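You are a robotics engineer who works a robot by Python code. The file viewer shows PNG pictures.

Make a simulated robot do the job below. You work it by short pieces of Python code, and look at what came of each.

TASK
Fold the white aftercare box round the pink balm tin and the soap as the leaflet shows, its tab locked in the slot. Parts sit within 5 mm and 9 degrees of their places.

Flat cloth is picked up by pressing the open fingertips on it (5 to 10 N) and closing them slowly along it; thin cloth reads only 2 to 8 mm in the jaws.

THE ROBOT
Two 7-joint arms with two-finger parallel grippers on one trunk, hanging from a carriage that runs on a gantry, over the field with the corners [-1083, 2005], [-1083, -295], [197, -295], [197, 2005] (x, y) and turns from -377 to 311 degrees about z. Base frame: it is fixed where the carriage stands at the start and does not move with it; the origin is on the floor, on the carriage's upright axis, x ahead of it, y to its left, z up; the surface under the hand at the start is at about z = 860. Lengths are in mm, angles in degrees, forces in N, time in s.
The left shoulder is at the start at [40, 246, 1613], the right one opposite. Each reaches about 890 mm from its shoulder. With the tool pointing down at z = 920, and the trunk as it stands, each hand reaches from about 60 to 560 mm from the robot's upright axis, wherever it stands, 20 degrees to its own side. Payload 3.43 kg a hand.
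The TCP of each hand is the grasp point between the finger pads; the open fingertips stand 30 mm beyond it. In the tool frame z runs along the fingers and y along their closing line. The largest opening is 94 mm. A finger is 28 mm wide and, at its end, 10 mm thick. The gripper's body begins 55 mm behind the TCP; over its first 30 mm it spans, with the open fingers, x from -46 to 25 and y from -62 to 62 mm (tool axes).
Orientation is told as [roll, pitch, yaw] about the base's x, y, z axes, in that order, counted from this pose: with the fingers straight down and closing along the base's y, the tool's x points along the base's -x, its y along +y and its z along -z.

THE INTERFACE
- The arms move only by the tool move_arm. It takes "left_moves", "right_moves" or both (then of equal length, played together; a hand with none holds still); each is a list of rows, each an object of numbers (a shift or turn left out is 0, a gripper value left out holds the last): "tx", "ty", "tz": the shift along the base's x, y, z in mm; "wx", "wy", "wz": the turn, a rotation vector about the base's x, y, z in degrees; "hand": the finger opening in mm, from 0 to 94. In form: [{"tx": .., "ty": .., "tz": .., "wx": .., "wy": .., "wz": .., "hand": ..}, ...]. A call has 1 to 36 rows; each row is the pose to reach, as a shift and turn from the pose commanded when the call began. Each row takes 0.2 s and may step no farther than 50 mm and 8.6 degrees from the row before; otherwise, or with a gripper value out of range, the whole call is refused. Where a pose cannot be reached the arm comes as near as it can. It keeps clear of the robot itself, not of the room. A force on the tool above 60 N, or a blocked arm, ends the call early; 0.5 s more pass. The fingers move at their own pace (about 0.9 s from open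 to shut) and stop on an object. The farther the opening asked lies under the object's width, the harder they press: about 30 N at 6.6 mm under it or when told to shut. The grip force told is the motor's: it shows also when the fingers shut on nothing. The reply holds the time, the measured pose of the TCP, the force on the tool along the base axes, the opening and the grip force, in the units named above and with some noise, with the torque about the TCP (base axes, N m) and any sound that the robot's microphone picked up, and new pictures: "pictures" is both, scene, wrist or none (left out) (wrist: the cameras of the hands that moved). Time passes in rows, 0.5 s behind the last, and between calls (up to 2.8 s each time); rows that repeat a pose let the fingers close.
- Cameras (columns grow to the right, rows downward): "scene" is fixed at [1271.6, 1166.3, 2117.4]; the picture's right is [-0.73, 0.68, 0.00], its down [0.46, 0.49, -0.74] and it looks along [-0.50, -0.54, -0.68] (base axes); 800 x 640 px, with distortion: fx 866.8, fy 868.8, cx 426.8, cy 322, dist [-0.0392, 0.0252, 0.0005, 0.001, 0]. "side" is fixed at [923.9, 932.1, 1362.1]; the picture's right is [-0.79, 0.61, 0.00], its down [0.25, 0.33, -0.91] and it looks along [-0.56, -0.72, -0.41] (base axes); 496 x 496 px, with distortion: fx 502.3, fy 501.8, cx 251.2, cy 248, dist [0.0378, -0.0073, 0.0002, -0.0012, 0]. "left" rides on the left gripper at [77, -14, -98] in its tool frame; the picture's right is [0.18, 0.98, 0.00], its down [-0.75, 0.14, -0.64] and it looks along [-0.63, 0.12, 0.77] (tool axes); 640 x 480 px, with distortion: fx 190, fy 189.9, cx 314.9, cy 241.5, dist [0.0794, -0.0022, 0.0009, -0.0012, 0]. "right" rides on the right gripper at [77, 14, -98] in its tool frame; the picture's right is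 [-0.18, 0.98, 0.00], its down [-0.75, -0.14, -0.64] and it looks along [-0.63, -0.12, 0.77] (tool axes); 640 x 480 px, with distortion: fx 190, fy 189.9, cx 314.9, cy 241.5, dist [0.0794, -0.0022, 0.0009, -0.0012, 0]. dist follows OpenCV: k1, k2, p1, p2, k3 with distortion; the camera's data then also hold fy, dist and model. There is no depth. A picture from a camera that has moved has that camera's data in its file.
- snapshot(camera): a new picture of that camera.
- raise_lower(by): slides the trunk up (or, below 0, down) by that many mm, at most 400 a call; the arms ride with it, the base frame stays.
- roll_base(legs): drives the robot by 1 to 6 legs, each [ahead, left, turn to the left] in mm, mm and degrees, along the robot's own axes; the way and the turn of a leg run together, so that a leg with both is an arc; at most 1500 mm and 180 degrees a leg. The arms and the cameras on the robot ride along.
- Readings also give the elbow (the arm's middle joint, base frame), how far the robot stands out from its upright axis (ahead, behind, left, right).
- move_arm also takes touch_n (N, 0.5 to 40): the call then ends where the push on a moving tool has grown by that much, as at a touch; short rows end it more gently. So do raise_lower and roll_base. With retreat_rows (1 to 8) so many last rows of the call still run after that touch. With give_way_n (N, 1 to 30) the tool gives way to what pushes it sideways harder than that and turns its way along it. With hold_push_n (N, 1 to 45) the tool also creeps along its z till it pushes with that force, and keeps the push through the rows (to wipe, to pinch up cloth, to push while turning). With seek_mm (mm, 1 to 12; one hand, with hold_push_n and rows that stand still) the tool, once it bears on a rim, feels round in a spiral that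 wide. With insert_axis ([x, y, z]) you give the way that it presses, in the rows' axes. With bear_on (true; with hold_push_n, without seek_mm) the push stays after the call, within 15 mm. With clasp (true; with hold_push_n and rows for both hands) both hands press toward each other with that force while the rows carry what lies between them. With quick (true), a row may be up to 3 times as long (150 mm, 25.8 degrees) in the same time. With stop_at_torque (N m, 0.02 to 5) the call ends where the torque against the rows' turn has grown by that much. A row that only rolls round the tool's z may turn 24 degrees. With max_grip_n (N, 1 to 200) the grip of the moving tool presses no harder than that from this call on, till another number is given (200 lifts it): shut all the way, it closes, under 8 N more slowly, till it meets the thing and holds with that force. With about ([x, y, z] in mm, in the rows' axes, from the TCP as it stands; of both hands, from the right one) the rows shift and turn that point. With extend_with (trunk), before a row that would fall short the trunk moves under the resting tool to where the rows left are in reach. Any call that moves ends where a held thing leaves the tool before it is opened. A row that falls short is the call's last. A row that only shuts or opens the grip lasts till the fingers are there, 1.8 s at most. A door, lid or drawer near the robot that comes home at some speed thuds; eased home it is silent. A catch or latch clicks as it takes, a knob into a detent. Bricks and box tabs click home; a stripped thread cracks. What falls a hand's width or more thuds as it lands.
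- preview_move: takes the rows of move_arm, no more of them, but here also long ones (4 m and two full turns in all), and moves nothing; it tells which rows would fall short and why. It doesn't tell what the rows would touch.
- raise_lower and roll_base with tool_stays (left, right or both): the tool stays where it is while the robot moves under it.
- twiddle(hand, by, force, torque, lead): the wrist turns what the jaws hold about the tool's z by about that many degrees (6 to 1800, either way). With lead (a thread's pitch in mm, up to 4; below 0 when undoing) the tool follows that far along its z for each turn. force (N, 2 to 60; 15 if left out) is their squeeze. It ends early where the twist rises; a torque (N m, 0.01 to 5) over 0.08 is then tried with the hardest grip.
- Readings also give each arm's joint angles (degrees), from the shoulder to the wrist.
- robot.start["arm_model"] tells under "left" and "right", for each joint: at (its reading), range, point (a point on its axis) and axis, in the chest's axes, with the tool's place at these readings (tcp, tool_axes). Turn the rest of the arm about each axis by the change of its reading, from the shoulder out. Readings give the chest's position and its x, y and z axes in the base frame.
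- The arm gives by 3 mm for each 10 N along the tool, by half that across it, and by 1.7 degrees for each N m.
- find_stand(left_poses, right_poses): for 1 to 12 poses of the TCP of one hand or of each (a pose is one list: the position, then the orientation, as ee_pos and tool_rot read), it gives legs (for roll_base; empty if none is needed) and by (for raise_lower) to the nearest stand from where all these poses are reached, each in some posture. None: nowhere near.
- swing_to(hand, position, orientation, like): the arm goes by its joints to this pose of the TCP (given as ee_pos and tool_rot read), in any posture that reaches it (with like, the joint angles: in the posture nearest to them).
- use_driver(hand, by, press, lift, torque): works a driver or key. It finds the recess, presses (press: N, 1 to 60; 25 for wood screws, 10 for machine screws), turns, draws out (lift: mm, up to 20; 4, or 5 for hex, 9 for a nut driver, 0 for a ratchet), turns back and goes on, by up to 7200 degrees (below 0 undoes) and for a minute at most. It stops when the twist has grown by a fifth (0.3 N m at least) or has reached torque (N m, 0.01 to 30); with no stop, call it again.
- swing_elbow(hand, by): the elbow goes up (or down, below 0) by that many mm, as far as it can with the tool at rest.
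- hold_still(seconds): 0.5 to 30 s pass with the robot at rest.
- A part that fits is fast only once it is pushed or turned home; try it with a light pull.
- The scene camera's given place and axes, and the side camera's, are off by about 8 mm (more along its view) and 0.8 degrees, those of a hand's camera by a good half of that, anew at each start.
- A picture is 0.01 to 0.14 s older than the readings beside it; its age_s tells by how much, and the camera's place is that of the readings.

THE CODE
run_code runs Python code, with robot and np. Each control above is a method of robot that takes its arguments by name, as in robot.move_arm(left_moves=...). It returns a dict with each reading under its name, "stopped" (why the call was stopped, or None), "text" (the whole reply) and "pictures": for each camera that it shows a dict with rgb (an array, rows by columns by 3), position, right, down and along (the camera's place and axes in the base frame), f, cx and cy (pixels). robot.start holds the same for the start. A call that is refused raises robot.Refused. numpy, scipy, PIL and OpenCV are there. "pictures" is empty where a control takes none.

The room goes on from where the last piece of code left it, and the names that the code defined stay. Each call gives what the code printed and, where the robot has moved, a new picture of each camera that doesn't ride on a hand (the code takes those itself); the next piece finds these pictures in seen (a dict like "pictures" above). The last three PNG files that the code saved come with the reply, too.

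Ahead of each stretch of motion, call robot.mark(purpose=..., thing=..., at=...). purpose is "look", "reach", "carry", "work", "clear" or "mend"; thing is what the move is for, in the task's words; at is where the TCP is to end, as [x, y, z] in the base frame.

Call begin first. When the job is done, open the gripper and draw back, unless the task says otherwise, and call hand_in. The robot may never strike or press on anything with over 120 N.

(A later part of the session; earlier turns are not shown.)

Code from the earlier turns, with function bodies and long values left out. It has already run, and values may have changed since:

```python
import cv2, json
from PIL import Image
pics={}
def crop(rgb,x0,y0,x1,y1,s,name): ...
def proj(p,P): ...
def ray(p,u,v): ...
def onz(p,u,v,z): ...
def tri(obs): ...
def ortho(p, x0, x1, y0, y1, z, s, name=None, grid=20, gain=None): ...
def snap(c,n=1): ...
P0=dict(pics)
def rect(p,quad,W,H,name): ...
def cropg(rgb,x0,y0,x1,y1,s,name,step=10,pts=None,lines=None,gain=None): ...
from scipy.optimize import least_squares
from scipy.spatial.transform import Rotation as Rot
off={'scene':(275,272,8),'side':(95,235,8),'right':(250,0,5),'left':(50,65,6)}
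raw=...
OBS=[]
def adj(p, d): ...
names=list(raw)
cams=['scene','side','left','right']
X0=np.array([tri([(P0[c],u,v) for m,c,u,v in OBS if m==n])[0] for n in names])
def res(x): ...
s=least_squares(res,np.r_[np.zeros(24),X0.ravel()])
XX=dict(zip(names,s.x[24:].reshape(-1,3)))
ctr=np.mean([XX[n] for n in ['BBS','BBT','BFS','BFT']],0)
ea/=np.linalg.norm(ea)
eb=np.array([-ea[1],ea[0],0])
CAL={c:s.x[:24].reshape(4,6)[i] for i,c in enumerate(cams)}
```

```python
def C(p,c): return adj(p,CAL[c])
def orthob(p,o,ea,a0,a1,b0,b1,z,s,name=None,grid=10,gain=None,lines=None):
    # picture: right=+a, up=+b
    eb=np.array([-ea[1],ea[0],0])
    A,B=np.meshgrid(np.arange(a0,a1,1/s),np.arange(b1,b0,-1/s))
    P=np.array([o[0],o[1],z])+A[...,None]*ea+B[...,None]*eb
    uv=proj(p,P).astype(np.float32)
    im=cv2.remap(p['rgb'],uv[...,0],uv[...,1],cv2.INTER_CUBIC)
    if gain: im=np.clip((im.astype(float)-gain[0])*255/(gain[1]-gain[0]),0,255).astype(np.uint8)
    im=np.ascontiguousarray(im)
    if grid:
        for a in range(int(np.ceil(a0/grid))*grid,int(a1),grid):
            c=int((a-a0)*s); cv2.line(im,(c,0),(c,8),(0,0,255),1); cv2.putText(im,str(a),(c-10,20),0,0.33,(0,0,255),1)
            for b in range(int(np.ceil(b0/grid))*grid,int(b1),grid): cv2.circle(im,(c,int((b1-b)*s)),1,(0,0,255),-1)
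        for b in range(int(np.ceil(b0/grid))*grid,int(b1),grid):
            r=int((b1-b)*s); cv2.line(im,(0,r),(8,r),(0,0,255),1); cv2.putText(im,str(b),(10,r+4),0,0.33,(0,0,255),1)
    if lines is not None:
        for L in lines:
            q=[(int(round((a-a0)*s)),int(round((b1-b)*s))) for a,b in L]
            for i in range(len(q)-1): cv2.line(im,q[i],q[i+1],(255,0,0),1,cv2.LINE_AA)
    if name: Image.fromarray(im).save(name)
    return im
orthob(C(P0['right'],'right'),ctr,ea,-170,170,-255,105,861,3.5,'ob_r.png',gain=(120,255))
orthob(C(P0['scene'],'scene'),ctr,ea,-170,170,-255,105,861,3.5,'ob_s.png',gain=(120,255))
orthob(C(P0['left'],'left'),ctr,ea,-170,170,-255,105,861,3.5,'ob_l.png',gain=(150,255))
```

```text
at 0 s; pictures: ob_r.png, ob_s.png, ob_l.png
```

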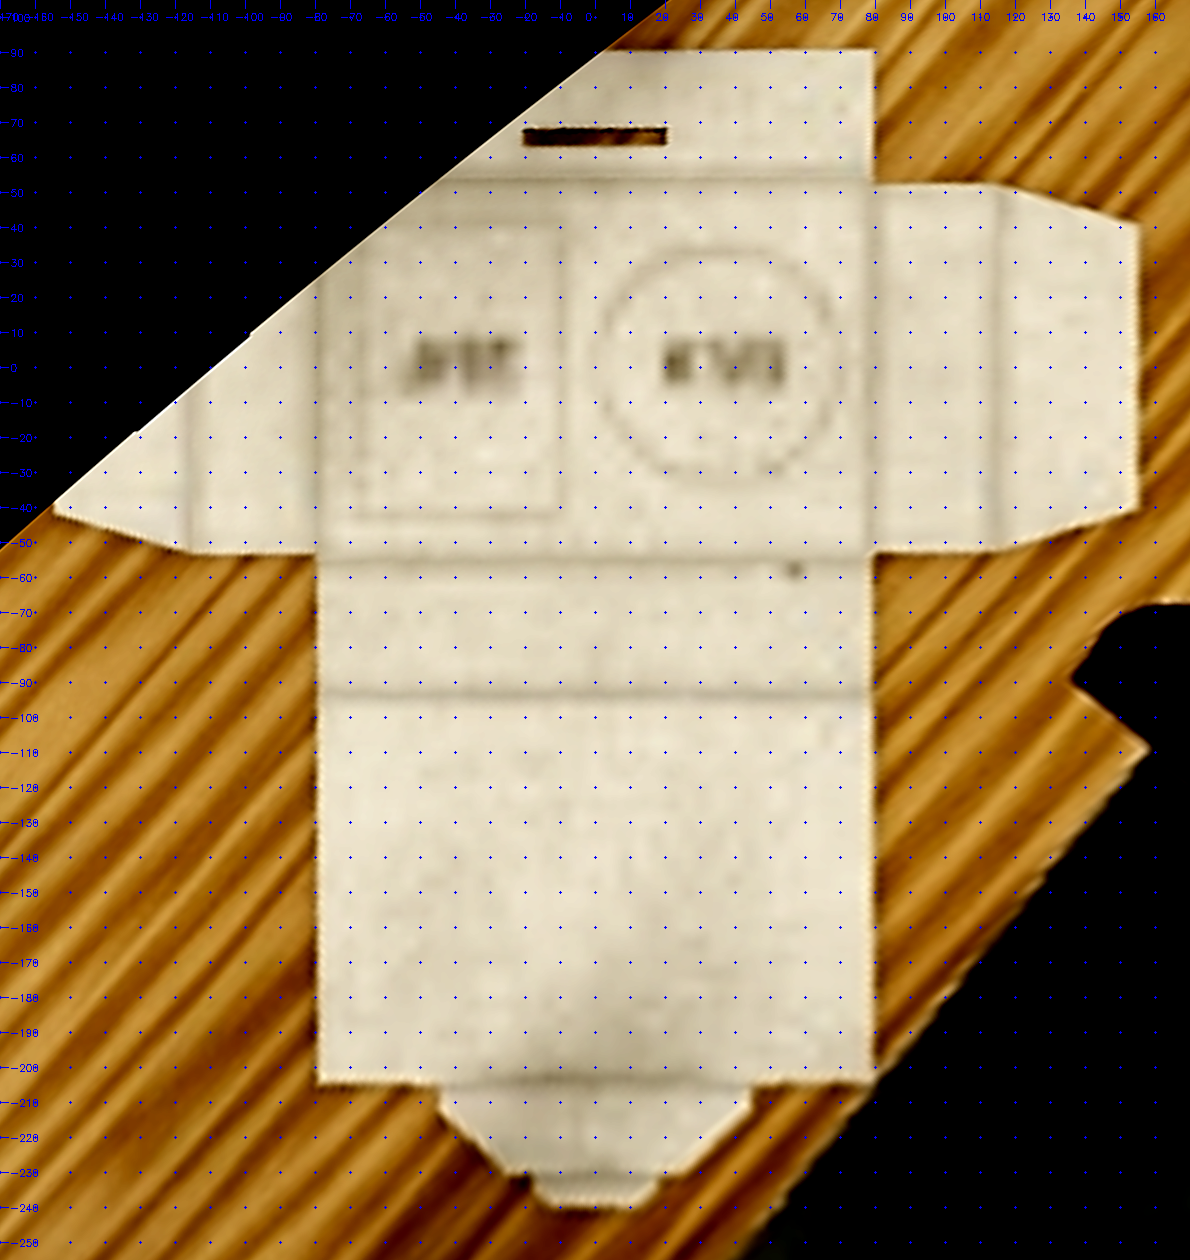

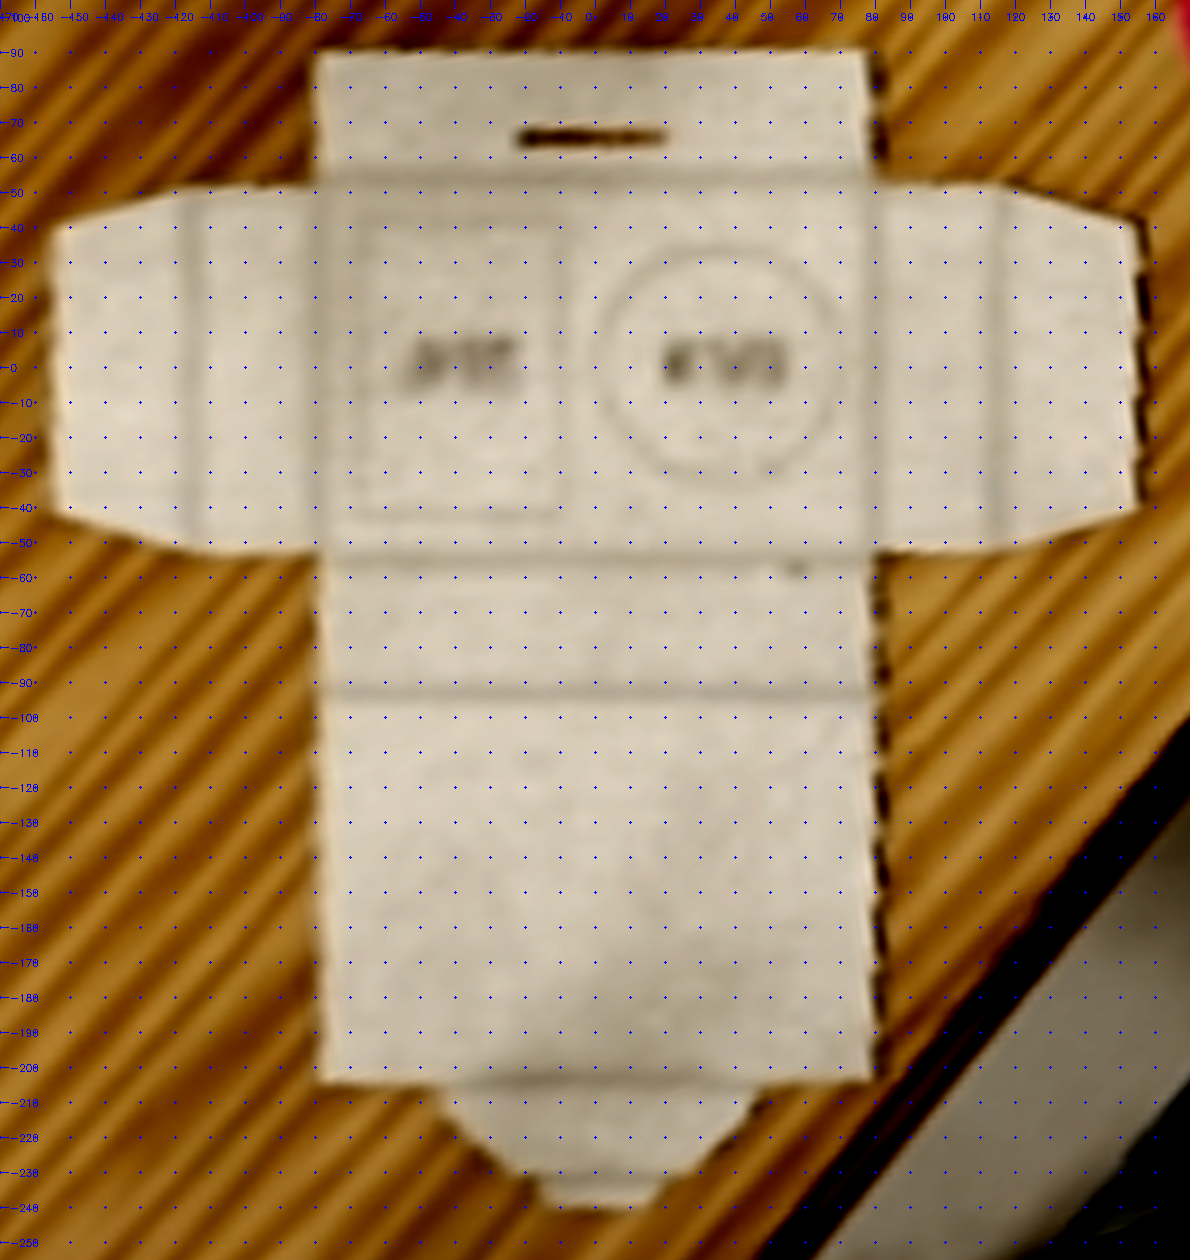

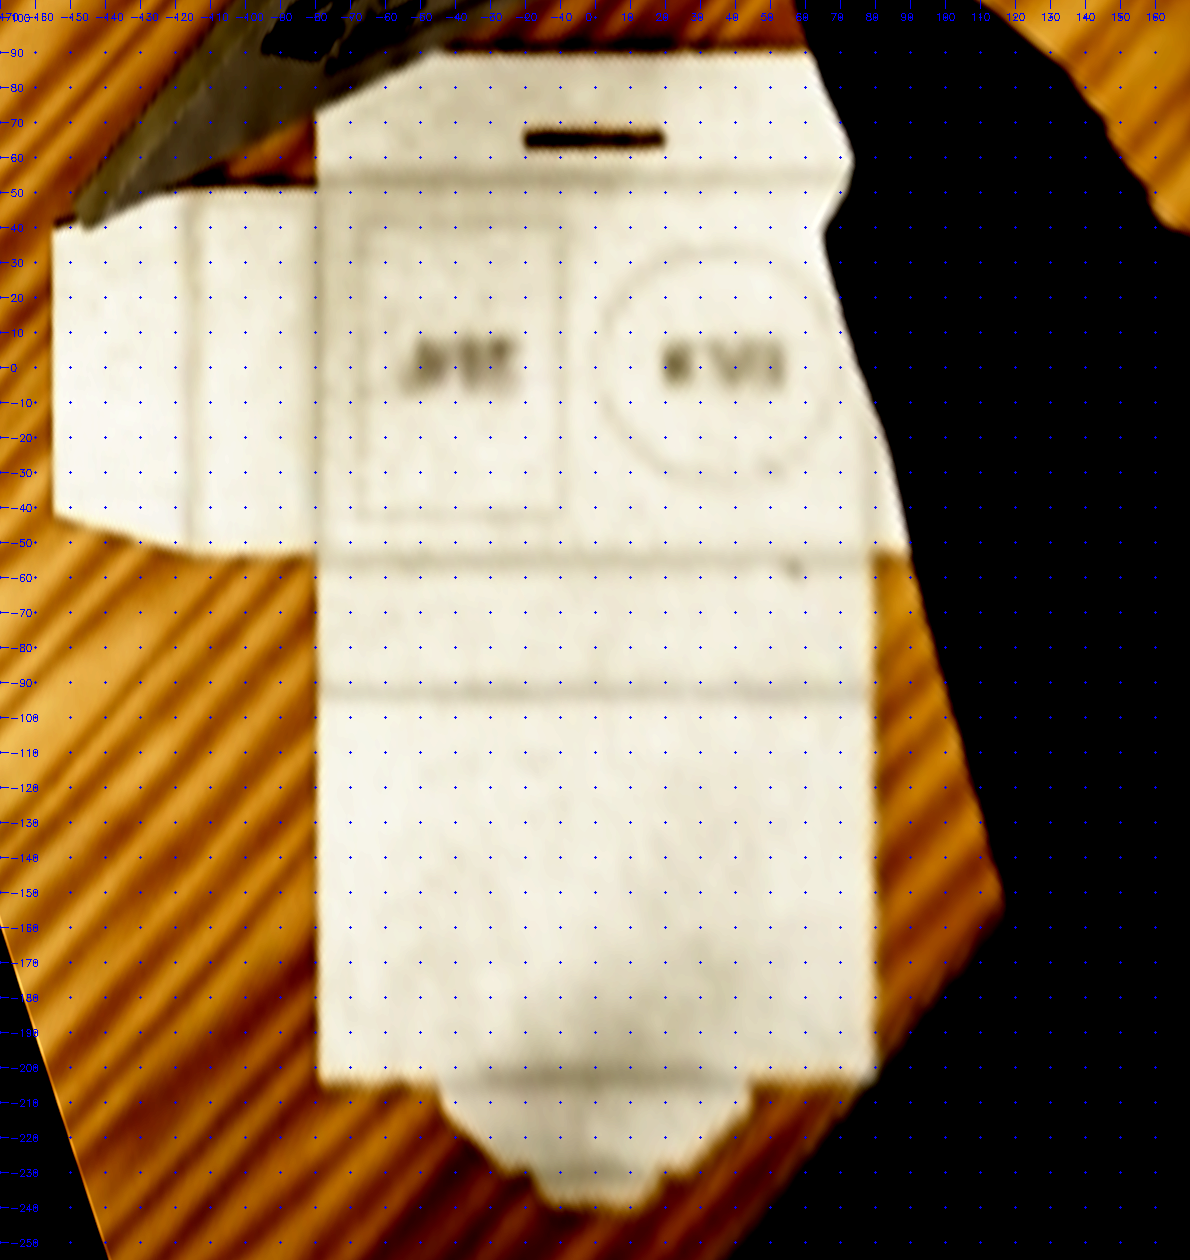

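```python
a=cropg(pics['side']['rgb'],110,10,230,180,6,None,gain=(0,160)); b=cropg(pics['side']['rgb'],310,20,430,190,6,None,gain=(0,160))
Image.fromarray(np.hstack([a,b])).save('g1.png')
a=cropg(pics['right']['rgb'],160,170,290,310,5,None,gain=(0,130)); b=cropg(pics['right']['rgb'],370,170,510,310,5,None,gain=(0,130))
Image.fromarray(np.hstack([a,b])).save('g2.png')
a=cropg(pics['scene']['rgb'],290,90,390,245,6,None,gain=(0,160)); b=cropg(pics['scene']['rgb'],500,130,600,285,6,None,gain=(0,160))
Image.fromarray(np.hstack([a,b])).save('g3.png')
```

```text
at 0 s; pictures: g1.png, g2.png, g3.png
```

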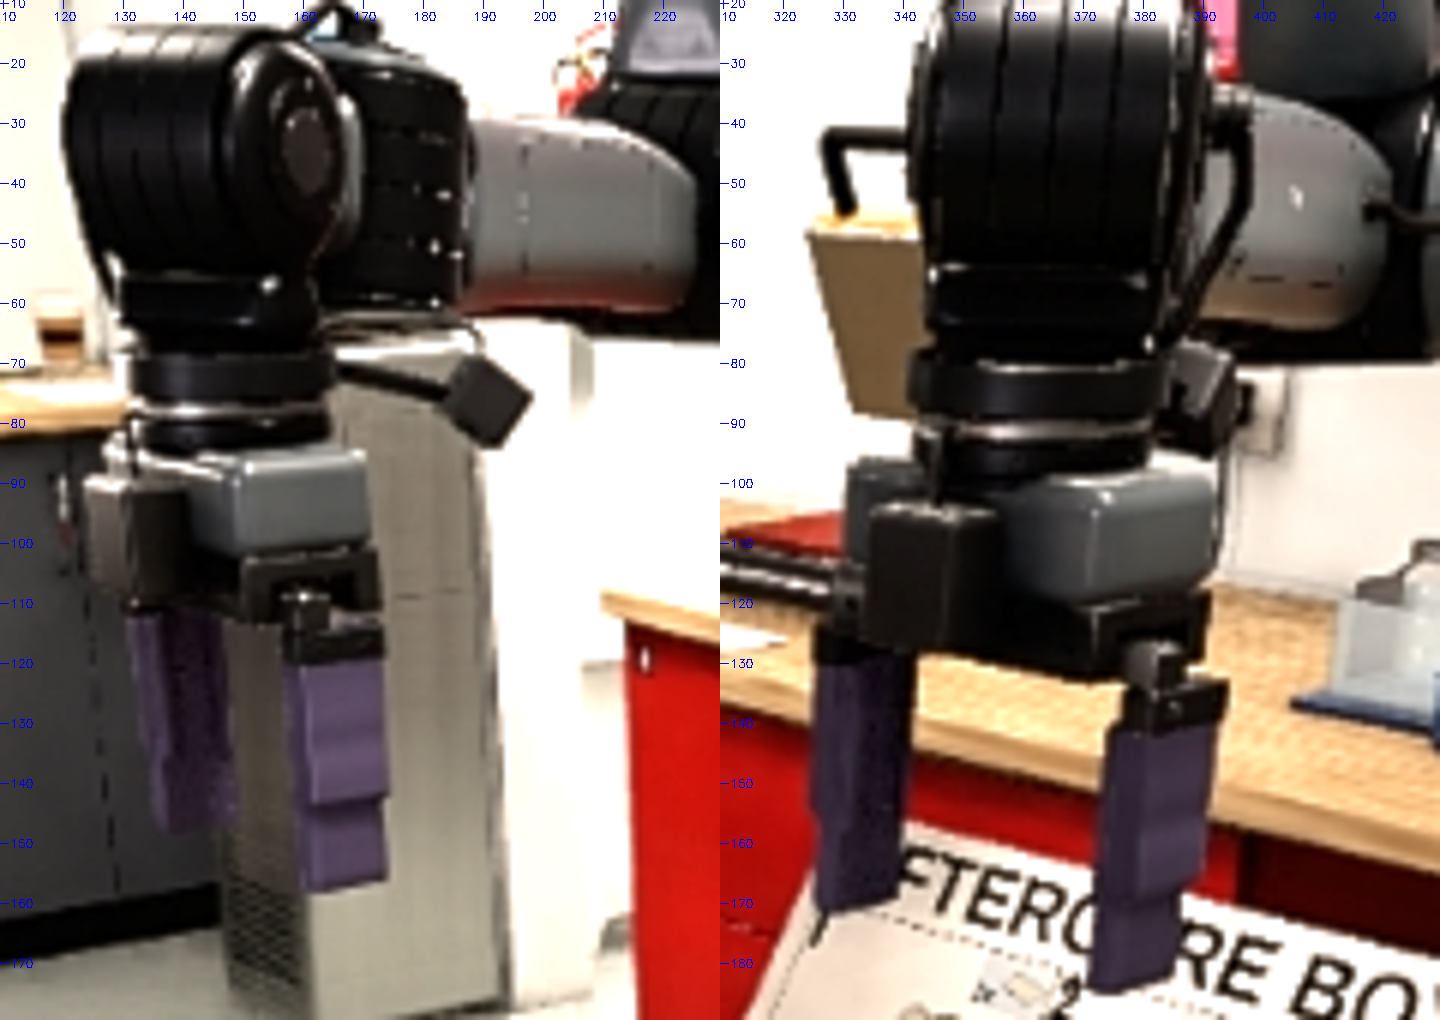

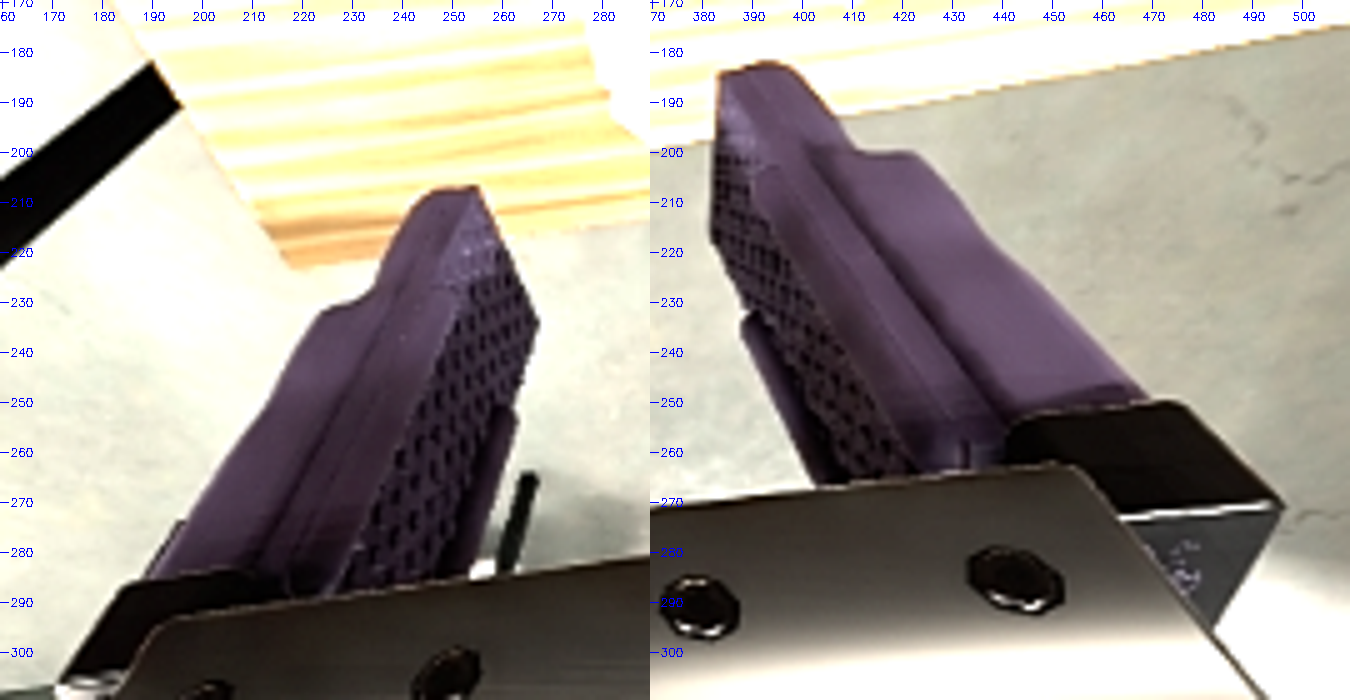

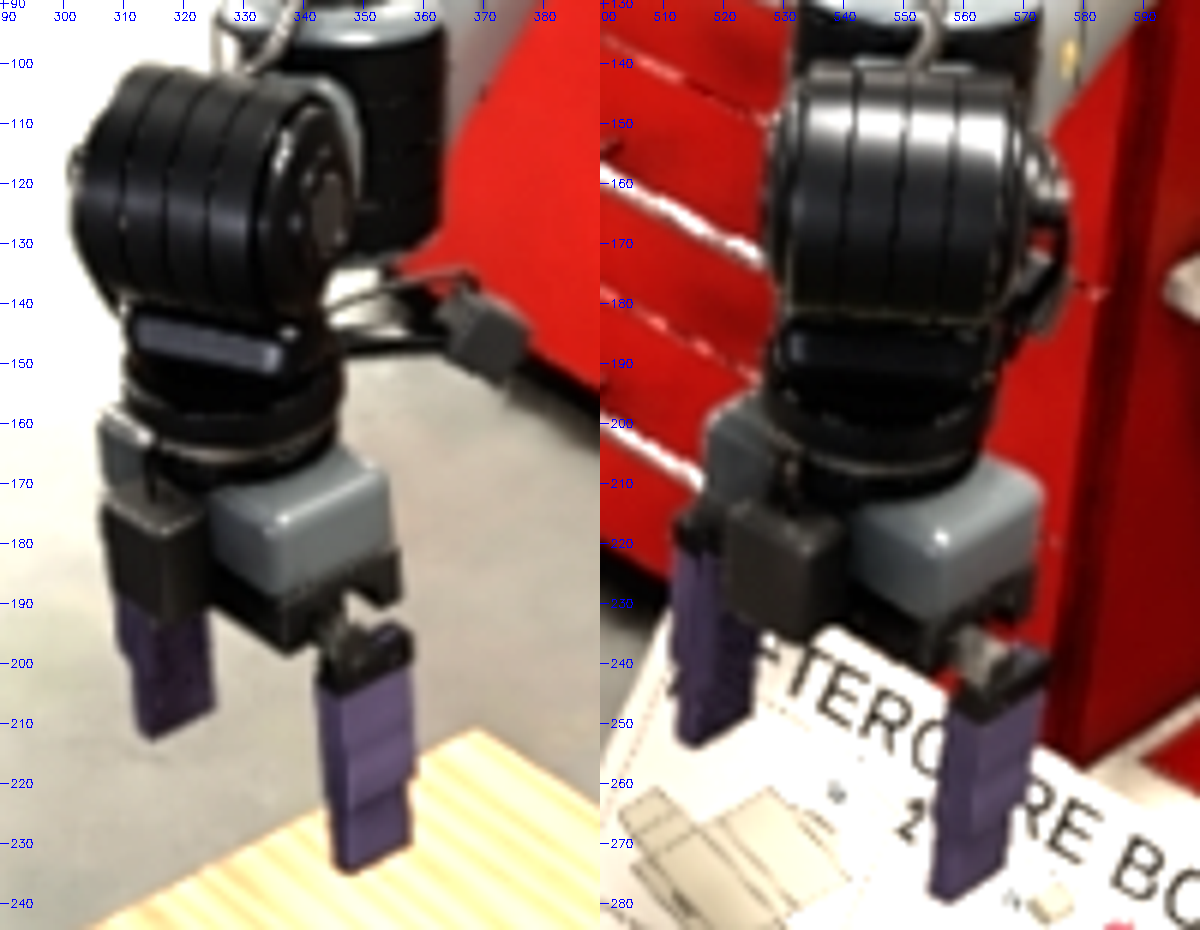

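```python
a=cropg(pics['scene']['rgb'],405,385,565,480,8,'t1.png',step=5)
a=cropg(pics['side']['rgb'],200,305,390,410,7,'t2.png',step=5)
a=cropg(pics['right']['rgb'],490,90,570,160,8,None,step=5); b=cropg(pics['left']['rgb'],260,200,380,270,8,None,step=5)
Image.fromarray(np.hstack([a,b])).save('t3.png')
def toolpose(r,h):
    pos=np.array(r[h+'_ee_pos'],float); rpy=r[h+'_tool_rot']
    R=Rot.from_euler('xyz',rpy,degrees=True).as_matrix()@np.diag([-1,1,-1.])
    return pos,R
for h in ['left','right']:
    pos,R=toolpose(robot.start,h)
    pts=np.array([[14,-47,30],[14,47,30],[-14,-47,30],[-14,47,30]])@R.T+pos
    print(h,proj(P0[h],pts).round(1),proj(C(P0[h],h),pts).round(1))
    pts=np.array([[-14,57,30],[14,57,30],[-14,47,30],[-14,-47,30],[14,-47,30],[-14,-57,30]])@R.T+pos
    for c in ['scene','side']: print(c,proj(C(P0[c],c),pts).round(1).tolist())
```

```text
left [[250.6 184. ]
 [378.8 206.4]
 [251.8 217.9]
 [365.5 235.3]] [[251.  183. ]
 [377.5 205.9]
 [252.1 216.5]
 [364.3 234.4]]
scene [[557.9, 279.5], [568.0, 272.8], [553.7, 276.9], [515.5, 253.5], [525.7, 247.3], [511.6, 251.1]]
side [[374.5, 184.5], [385.5, 181.4], [369.7, 183.1], [328.5, 170.7], [339.4, 168.0], [324.5, 169.5]]
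right [[251.1 208.4]
 [378.  186.6]
 [264.3 236.8]
 [376.8 219.8]] [[250.9 209.3]
 [379.4 186.4]
 [264.5 238. ]
 [378.3 220. ]]
scene [[346.3, 233.9], [357.6, 227.9], [343.1, 231.6], [313.5, 211.0], [324.7, 205.5], [310.5, 208.9]]
side [[160.7, 156.8], [173.4, 154.6], [158.2, 155.8], [136.5, 146.8], [148.7, 144.9], [134.4, 145.9]]
at 0 s; pictures: t1.png, t2.png, t3.png
```

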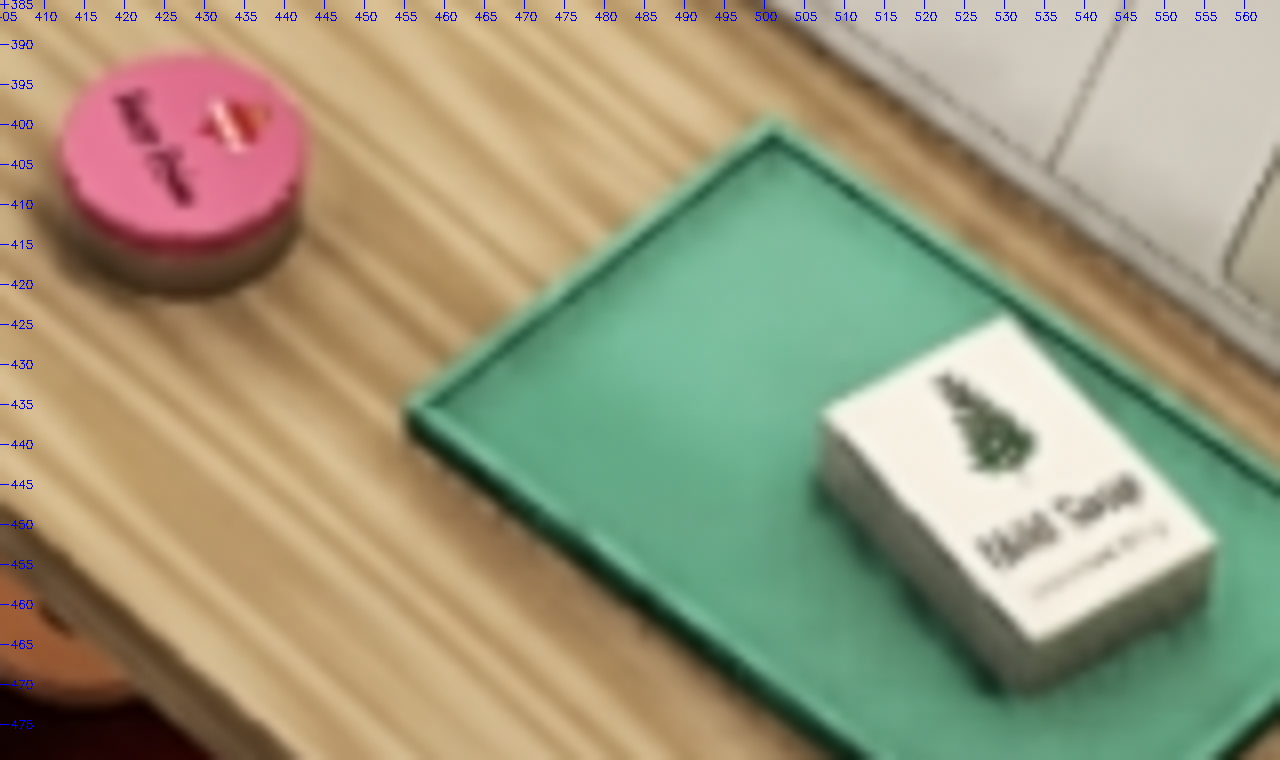

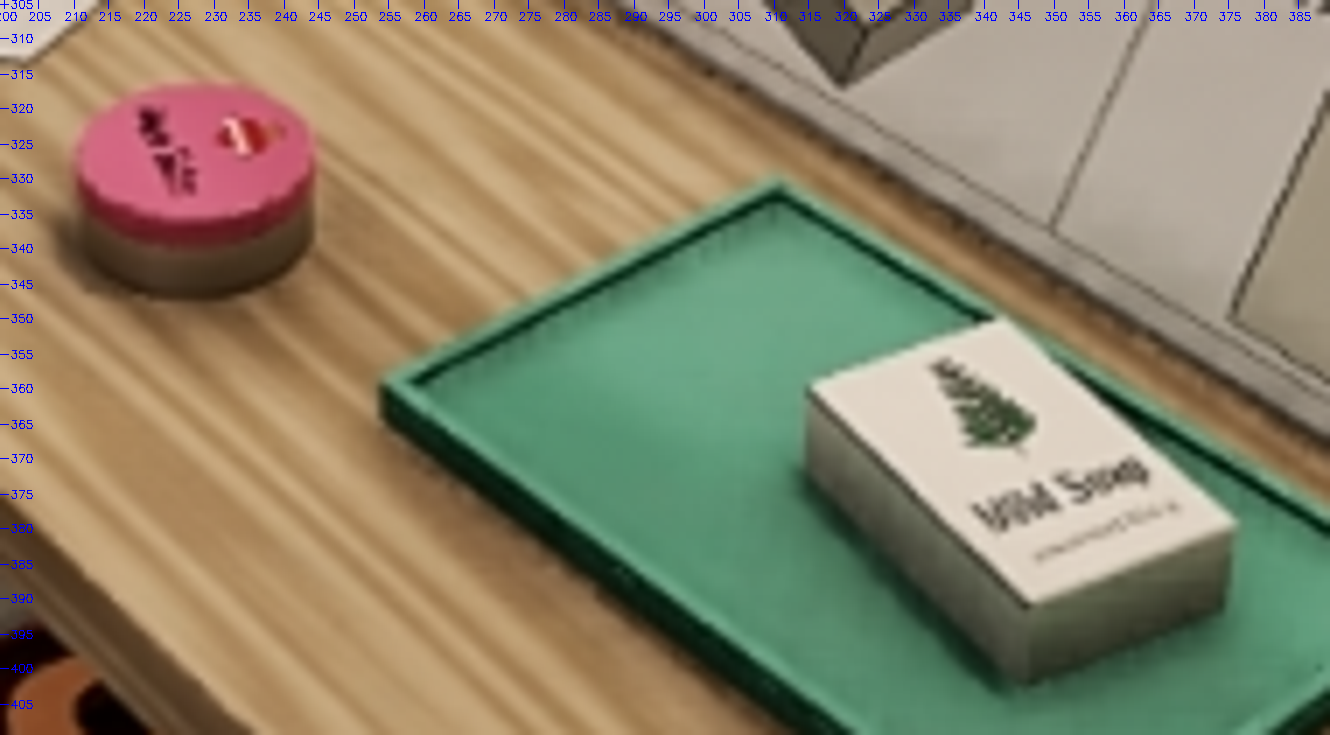

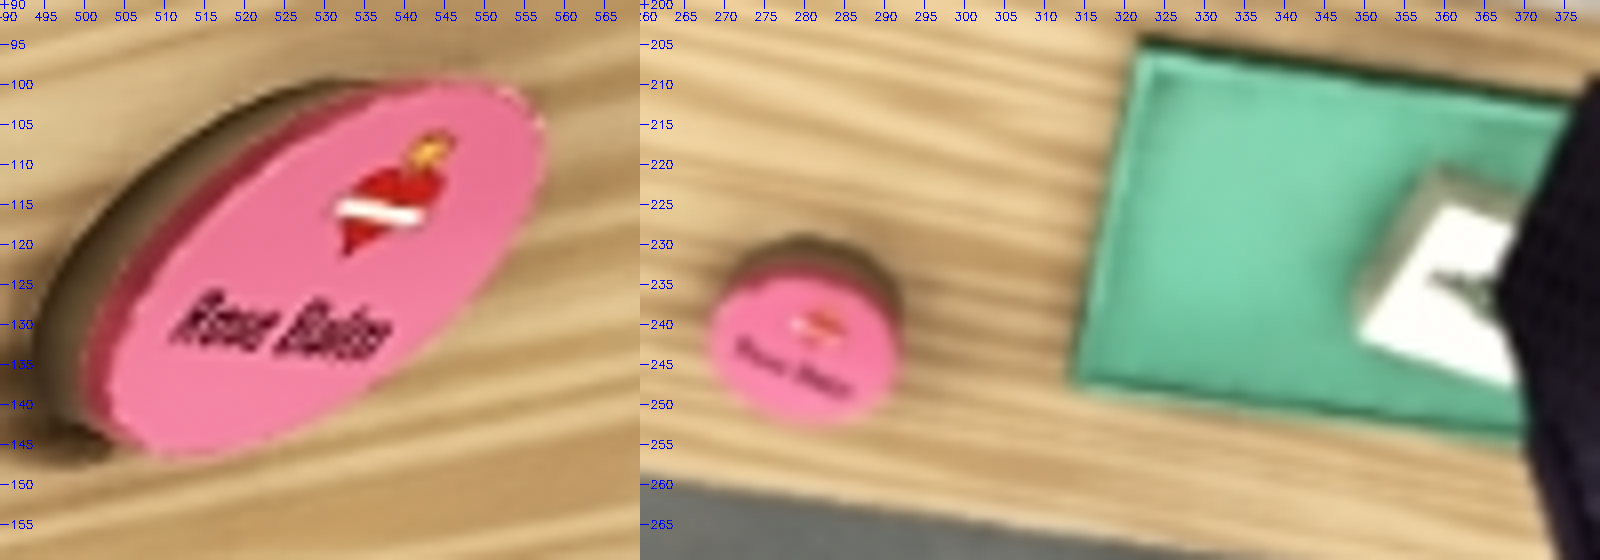

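```python
a=cropg(pics['left']['rgb'],225,175,270,235,12,None,step=5,gain=(0,110)); b=cropg(pics['left']['rgb'],355,195,400,255,12,None,step=5,gain=(0,110))
Image.fromarray(np.hstack([a,b])).save('g1.png')
a=cropg(pics['right']['rgb'],235,195,280,255,12,None,step=5,gain=(0,130)); b=cropg(pics['right']['rgb'],365,170,410,230,12,None,step=5,gain=(0,130))
Image.fromarray(np.hstack([a,b])).save('g2.png')
```

```text
at 0 s; pictures: g1.png, g2.png
```

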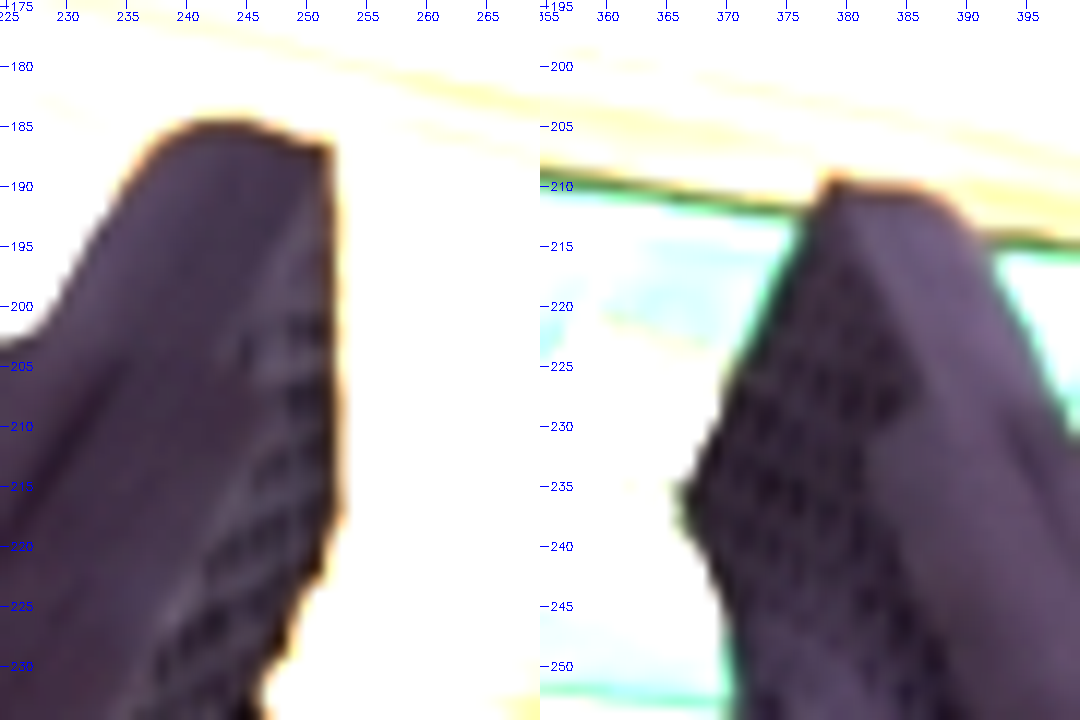

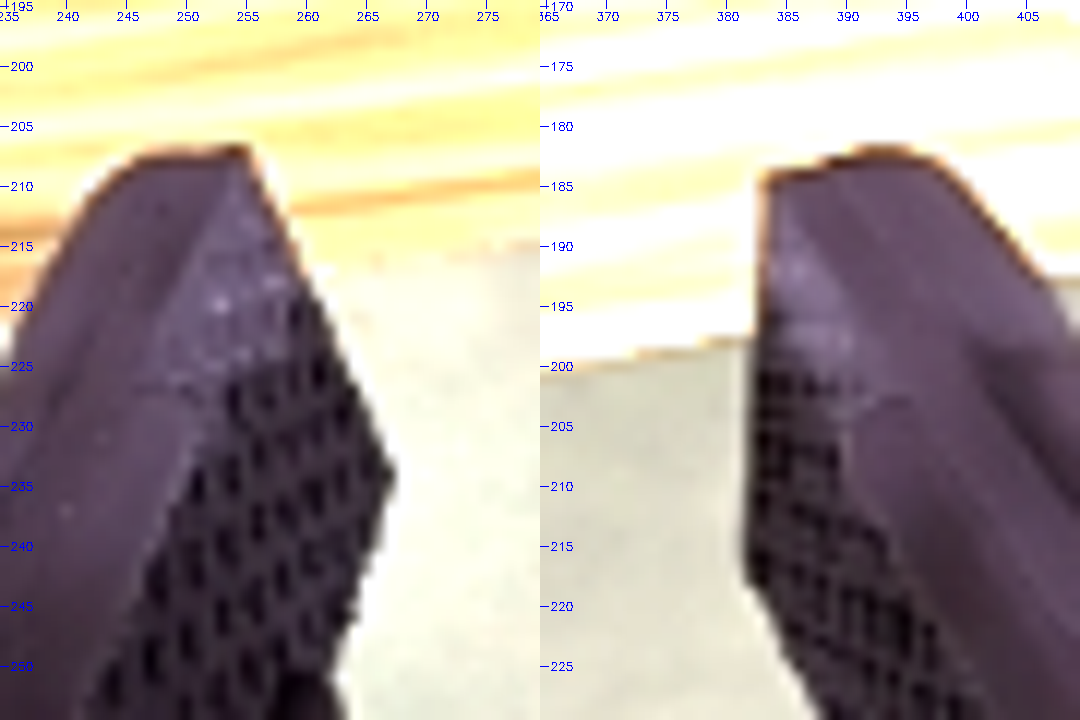

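```python
PICS={('0'+c):(c,P0[c]) for c in cams}
OB=[(n,'0'+c,u,v,0.35) for n,c,u,v in OBS]
def addc(n,pid,x0,y0,s,X,Y,sg=0.4): OB.append((n,pid,x0+X/s-.5,y0+Y/s-.5,sg))
for n,a,b in [('S1',(820,411),(806,386)),('S2',(1005,313),(999,317)),('S3',(1219,540),(1238,523)),('S4',(1035,643),(1030,605)),('heart',(232,124),(241,136)),('Tr1',(405,406),(379,379)),('Tr2',(771,115),(776,176))]:
    addc(n,'0scene',405,385,8,*a); addc(n,'0side',200,305,7,*b)
addc('heart','0right',490,90,8,380,211); addc('heart','0left',260,200,8,815-640,327)
addc('S1','0left',260,200,8,1357-640,339); addc('S2','0left',260,200,8,1443-640,202)
addc('Tr1','0left',260,200,8,1070-640,381,.7); addc('Tr2','0left',260,200,8,1138-640,48,.7)
KN=[] # known points: (pid, xyz, u, v, sigma)
for h,o in [('left',[(252.2,186.3),(378.6,209.2),(253,218),(365.8,236.5)]),('right',[(255.2,206.4),(383,183.8),(267.5,234),(381.6,217.5)])]:
    pos,R=toolpose(robot.start,h)
    for q,uv in zip([[14,-47,30],[14,47,30],[-14,-47,30],[-14,47,30]],o): KN.append(('0'+h,pos+R@np.array(q),*uv,0.6))
pos,R=toolpose(robot.start,'left')
KN+= [('0scene',pos+R@[-14,55,30],557.5,279.5,1.0),('0scene',pos+R@[-14,-47,30],515.5,253.8,1.0),('0side',pos+R@[-14,55,30],374.5,184.8,1.0),('0side',pos+R@[-14,-47,30],328.3,171.3,1.0)]
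pos,R=toolpose(robot.start,'right')
KN+= [('0scene',pos+R@[-14,55,30],347.3,235,1.0),('0scene',pos+R@[-14,-47,30],315,212.7,1.0),('0side',pos+R@[-14,55,30],161.5,158.2,1.0),('0side',pos+R@[-14,-47,30],137.5,148,1.0)]
def BA(zpri={},verbose=True):
    names=sorted({o[0] for o in OB}); idx={n:i for i,n in enumerate(names)}
    X0=np.array([tri([(C(PICS[pid][1],PICS[pid][0]),u,v) for m,pid,u,v,_ in OB if m==n])[0] for n in names])
    sg=np.array([[5,5,8,.5,.5,.5]]*2+[[2.5,2.5,3,.3,.3,.3]]*2)
    by={pid:[o for o in OB if o[1]==pid] for pid in PICS}
    def res(x):
        D=x[:24].reshape(4,6); X=x[24:].reshape(-1,3); CC={pid:adj(p,D[cams.index(c)]) for pid,(c,p) in PICS.items()}
        r=[]
        for pid,L in by.items():
            if L: r.append(((proj(CC[pid],X[[idx[o[0]] for o in L]])-np.array([o[2:4] for o in L]))/np.array([o[4] for o in L])[:,None]).ravel())
        r+= [(proj(CC[pid],P)-[u,v])/s_ for pid,P,u,v,s_ in KN]
        zz=[(X[idx[n],2]-z)/s_ for n,(z,s_) in zpri.items()]
        return np.concatenate(r+[(D/sg).ravel(),zz])
    s=least_squares(res,np.r_[np.array([CAL[c] for c in cams]).ravel(),X0.ravel()],loss='soft_l1',f_scale=2)
    for i,c in enumerate(cams): CAL[c]=s.x[:24].reshape(4,6)[i]
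    if verbose: print(s.cost,len(s.fun),'\n',s.x[:24].reshape(4,6).round(2))
    return dict(zip(names,s.x[24:].reshape(-1,3)))
XX=BA()
for n in XX: print(n,XX[n].round(1))
```

```text
30.861342378327556 216 
 [[-0.21  0.51 -1.68  0.17 -0.56  0.25]
 [-0.02  1.   -9.4  -0.17 -0.18  0.22]
 [ 0.73 -1.48 -2.4  -0.26 -0.34 -0.67]
 [-2.57  1.63  0.94  0.02 -0.23  0.08]]
BBS [383.2  22.9 861.1]
BBT [508.3 123.  860.4]
BFS [317.2 105.8 860.8]
BFT [441.3 206.  860.2]
DSB [317.2 -15.3 861.3]
DSF [265.9  48.5 861. ]
DTB [559.1 180.5 860.6]
DTF [507.1 243.9 860. ]
FS [292.8 134.9 860.5]
FT [416.6 234.9 860.7]
LidS [479.7 -95.5 861.4]
LidT [603.1   6.1 861.6]
S1 [469.1 499.4 888.4]
S2 [416.2 507.8 887.7]
S3 [430.5 586.7 887.8]
S4 [482.4 577.3 887.2]
SlS [354.9 152.9 861.2]
SlT [386.2 178.5 860.4]
TabS [506.3 -74.1 862.2]
TabT [578.1 -18.7 859.7]
Tr1 [524.5 419.4 867.6]
Tr2 [396.  415.5 868. ]
dot [493.  104.7 860.3]
heart [503.9 337.4 883.3]
at 0 s; pictures: none, as the robot has not moved
```

```python
def rimpts(p,box,thr=60):
    x0,y0,x1,y1=box; im=p['rgb'][y0:y1,x0:x1].astype(float)
    big=cv2.resize(im,None,fx=6,fy=6,interpolation=cv2.INTER_CUBIC)
    m=((big[...,0]>175)&(big[...,0]-big[...,1]>55)&(big[...,2]>big[...,1]-2)).astype(np.uint8)
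    m=cv2.morphologyEx(m,cv2.MORPH_CLOSE,np.ones((9,9),np.uint8))
    cs,_=cv2.findContours(m,cv2.RETR_EXTERNAL,cv2.CHAIN_APPROX_NONE); c=max(cs,key=cv2.contourArea)
    h=cv2.convexHull(c)[:,0,:]
    return (h+.5)/6-.5+[x0,y0]
def circ(P):
    A=np.c_[2*P[:,:2],np.ones(len(P))]; s=np.linalg.lstsq(A,(P[:,:2]**2).sum(1),rcond=None)[0]; return s[:2],np.sqrt(s[2]+s[0]**2+s[1]**2)
for c,box in [('scene',(405,385,450,425)),('side',(205,310,250,350)),('right',(490,90,570,160)),('left',(260,222,300,260))]:
    q=C(P0[c],c); P=np.array([onz(q,u,v,883.3) for u,v in rimpts(q,box)]); print(c,circ(P))
sc,sd=C(P0['scene'],'scene'),C(P0['side'],'side'); lf=C(P0['left'],'left')
print('leaf BL',tri([(sc,459,354.5),(sd,270,292)])); print('leaf BR',tri([(sc,621,472),(sd,463.5,411.5)]))
BL=tri([(sc,459,354.5),(sd,270,292)])[0]; BR=tri([(sc,621,472),(sd,463.5,411.5)])[0]
d=ray(sc,697.5,327); t=(BR[1]-sc['position'][1])/d[1]; print('TR',sc['position']+t*d)
d=ray(lf,90,75); t=(BL[1]-lf['position'][1])/d[1]; print('TL',lf['position']+t*d)
for uv in [(222,290),(368,211),(716,441),(562,583)]: print(onz(sc,*uv,859.5).round(0))
# ring light pole
print(tri([(sc,180,150),(sd,37,120)]))
AM=robot.start['arm_model']
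def fk(h,q,chest=np.array([0,0,1613.]),head=0):
    m=AM[h]; pts=[np.array(p,float) for p in m['point']]; ax=[np.array(a,float) for a in m['axis']]
    R=np.eye(3); t=np.zeros(3); out=[]; axs=[]
    for i in range(7):
        p=R@pts[i]+t; a=R@ax[i]; out.append(p); axs.append(a)
        Ri=Rot.from_rotvec(a/np.linalg.norm(a)*np.radians(q[i]-m['at'][i])).as_matrix()
        R=Ri@R; t=Ri@(t-p)+p
    H=Rot.from_euler('z',head,degrees=True).as_matrix()
    return H@(R@np.array(m['tcp'])+t)+chest, H@R@np.array(m['tool_axes']).T, np.array(out)@H.T+chest, np.array(axs)@H.T
print(fk('left',AM['left']['at'])[:3])
```

```text
scene (array([516.4394784 , 334.75539513]), np.float64(29.02252125678403))
side (array([516.31923294, 335.36067332]), np.float64(28.946352311547997))
right (array([514.6629508 , 332.51043371]), np.float64(29.547820227952556))
left (array([512.50926776, 333.88424364]), np.float64(29.608007024477086))
leaf BL (array([371.58773465, 274.60785488, 871.8745308 ]), [array([ 0.4, -0.1]), array([-0.4,  0.1])])
leaf BR (array([366.54421738, 686.9552408 , 866.05893222]), [array([0.6, 0.4]), array([-0.9, -0.5])])
TR [ 221.4950313   686.9552408  1129.37775575]
TL [ 211.78880415  274.60785488 1134.12956501]
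[ 608. -250.  860.]
[ 171. -258.  860.]
[175. 760. 860.]
[611. 757. 859.]
(array([ 561.72694153, -410.73617049, 1131.17267812]), [array([-1.1,  0.8]), array([ 1.1, -0.5])])
(array([ 268.7,  377.5, 1144.2]), array([[-1.e+00,  1.e-04,  0.e+00],
       [ 1.e-04,  1.e+00,  0.e+00],
       [ 0.e+00,  0.e+00, -1.e+00]]), array([[  40. ,  173.2, 1613. ],
       [  40. ,  246.2, 1613. ],
       [   2.6,  239.3, 1518.8],
       [ -57.7,  234.1, 1287.3],
       [ 208.6,  330.5, 1316.7],
       [ 268.7,  377.5, 1334.2],
       [ 268.7,  377.5, 1279.2]]))
at 0 s; pictures: none, as the robot has not moved
```

```python
R0=np.diag([-1,1,-1.])
def Rz(a): return Rot.from_euler('z',a,degrees=True).as_matrix()
def Rax(ax,a): ax=np.array(ax,float); return Rot.from_rotvec(ax/np.linalg.norm(ax)*np.radians(a)).as_matrix()
def Ryaw(y): return Rz(y)@R0
def ik(h,pos,R,q0,chest,head,it=60):
    q=np.array(q0,float); rg=np.array(AM[h]['range'])
    for i in range(it):
        p,Rc,pts,axs=fk(h,q,chest,head)
        e=np.r_[(pos-p)/300,Rot.from_matrix(R@Rc.T).as_rotvec()]
        if np.abs(e).max()<2e-4: break
        J=np.vstack([np.cross(axs,p-pts).T/300,axs.T])
        m=np.minimum(q-rg[:,0],rg[:,1]-q); w=np.clip(m/15,0.15,1)
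        dq=np.degrees((w[:,None]*J.T)@np.linalg.solve((J*w)@J.T+1e-3*np.eye(6),e))
        dq*=min(1,12/np.abs(dq).max()); q=np.clip(q+dq,rg[:,0],rg[:,1])
    p,Rc,pts,axs=fk(h,q,chest,head)
    return q,np.linalg.norm(pos-p)+300*np.linalg.norm(Rot.from_matrix(R@Rc.T).as_rotvec()),pts
LEAF=np.array([[365+(215-365)*t,y,860+272*t] for t in np.linspace(0,1,25) for y in np.linspace(270,690,36)])
def hand_spheres(h,pos,R,op=94):
    L=[]
    for z in (25,10,-5,-20,-35,-50):
        for s in(-1,1): L.append((0,s*(op/2+7),z,15))
    for y in(-38,0,38):
        for z in(-72,-95): L.append((0,y,z,30))
    L+=[(-32,0,-75,22),(-32,0,-95,22),(0,0,-125,40),(0,0,-155,42),(0,0,-190,50),(55,0,-118,12),(84,-14 if h=='left' else 14,-106,20)]
    L=np.array(L,float); return np.c_[L[:,:3]@R.T+pos,L[:,3]]
def arm_spheres(pts):
    L=[np.r_[pts[3]+(pts[5]-pts[3])*t,50] for t in np.linspace(0,1,10)]+[np.r_[pts[1]+(pts[3]-pts[1])*t,55] for t in np.linspace(0,1,8)]
    return np.array(L)
def clr_leaf(S): return (np.linalg.norm(S[:,None,:3]-LEAF[None],axis=2)-S[:,3:4]).min()
def clr_ss(S,T): return (np.linalg.norm(S[:,None,:3]-T[None,:,:3],axis=2)-S[:,3:4]-T[None,:,3]).min()
ctr=np.mean([XX[n] for n in ['BBS','BBT','BFS','BFT']],0)
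ea=XX['BBT']+XX['BFT']-XX['BBS']-XX['BFS']; ea[2]=0; ea/=np.linalg.norm(ea); eb=np.array([-ea[1],ea[0],0]); TH=np.degrees(np.arctan2(ea[1],ea[0]))
ZT=859.3
def B(a,b,z): return np.array([ctr[0],ctr[1],ZT+z])+a*ea+b*eb
print(ctr,TH)
tests={'left':[('soap',np.array([449.5,542.8,897]),-10),('soapP',B(-37.7,0,36),TH),('tin',np.array([514.5,334,895]),TH),('tinP',B(37,0,36),TH),('flapT',B(165,0,30),TH),('front',B(0,105,30),TH),('front2',B(0,65,45),TH)],
'right':[('flapS',B(-165,0,30),TH),('holdS',B(-35,0,58),TH),('tab',B(0,-215,30),TH),('lidup',B(0,-60,210),TH),('lid',B(0,0,72),TH)]}
for (x,y,hd,dz) in [(150,130,0,0),(150,130,0,-60),(190,130,15,-40),(190,60,25,-40),(190,20,38,-40),(150,150,10,-60),(197,150,20,-60)]:
    ch=np.array([x,y,1613.+dz]); print(x,y,hd,dz)
    for h in tests:
        q=AM[h]['at']; out=[]
        for n,p,yw in tests[h]:
            q,e,pts=ik(h,p,Ryaw(yw),q,ch,hd); rg=np.array(AM[h]['range'])
            out.append(f"{n}:e{e:.0f},m{np.minimum(q-rg[:,0],rg[:,1]-q).min():.0f},c{clr_leaf(np.vstack([arm_spheres(pts),hand_spheres(h,p,Ryaw(yw))])):.0f}")
        print('  ',h,' '.join(out))
print(robot.preview_move(left_moves=[dict(tx=150,ty=100,tz=-100)])['text'])
```

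```text
[412.48604089 114.43025866 860.63655429] 38.7959024309114
150 130 0 0
   left soap:e0,m16,c49 soapP:e0,m0,c83 tin:e0,m11,c75 tinP:e0,m1,c79 flapT:e0,m5,c116 front:e0,m3,c16 front2:e0,m2,c48
   right flapS:e0,m44,c202 holdS:e0,m32,c121 tab:e0,m30,c303 lidup:e0,m22,c194 lid:e0,m31,c104
150 130 0 -60
   left soap:e0,m15,c9 soapP:e0,m0,c58 tin:e0,m9,c27 tinP:e0,m0,c46 flapT:e0,m3,c54 front:e0,m2,c10 front2:e0,m1,c32
   right flapS:e0,m44,c202 holdS:e0,m35,c121 tab:e0,m29,c303 lidup:e0,m13,c194 lid:e0,m32,c104
190 130 15 -40
   left soap:e0,m19,c21 soapP:e0,m0,c77 tin:e0,m8,c49 tinP:e0,m0,c64 flapT:e0,m1,c82 front:e0,m5,c16 front2:e0,m3,c47
   right flapS:e0,m39,c202 holdS:e0,m42,c121 tab:e0,m37,c303 lidup:e0,m19,c194 lid:e0,m41,c104
190 60 25 -40
   left soap:e0,m23,c33 soapP:e0,m0,c119 tin:e0,m6,c65 tinP:e0,m0,c85 flapT:e0,m0,c100 front:e0,m4,c16 front2:e0,m3,c48
   right flapS:e0,m46,c202 holdS:e0,m38,c121 tab:e0,m38,c303 lidup:e0,m19,c194 lid:e0,m39,c104
190 20 38 -40
   left soap:e0,m23,c49 soapP:e0,m3,c122 tin:e0,m5,c81 tinP:e0,m1,c85 flapT:e0,m0,c114 front:e0,m13,c16 front2:e0,m12,c48
   right flapS:e0,m44,c202 holdS:e0,m38,c121 tab:e0,m38,c303 lidup:e0,m20,c194 lid:e0,m39,c104
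150 150 10 -60
   left soap:e0,m19,c3 soapP:e0,m0,c51 tin:e0,m9,c30 tinP:e0,m0,c40 flapT:e0,m1,c66 front:e0,m5,c-0 front2:e0,m3,c23
   right flapS:e0,m35,c202 holdS:e0,m38,c121 tab:e0,m31,c303 lidup:e0,m14,c194 lid:e0,m37,c104
197 150 20 -60
   left soap:e0,m20,c3 soapP:e0,m0,c64 tin:e0,m7,c33 tinP:e0,m0,c48 flapT:e0,m0,c65 front:e0,m7,c9 front2:e0,m4,c34
   right flapS:e0,m34,c202 holdS:e0,m39,c121 tab:e0,m38,c303 lidup:e0,m15,c194 lid:e0,m41,c104
every row is in reach
at 0 s; pictures: scene, side
```

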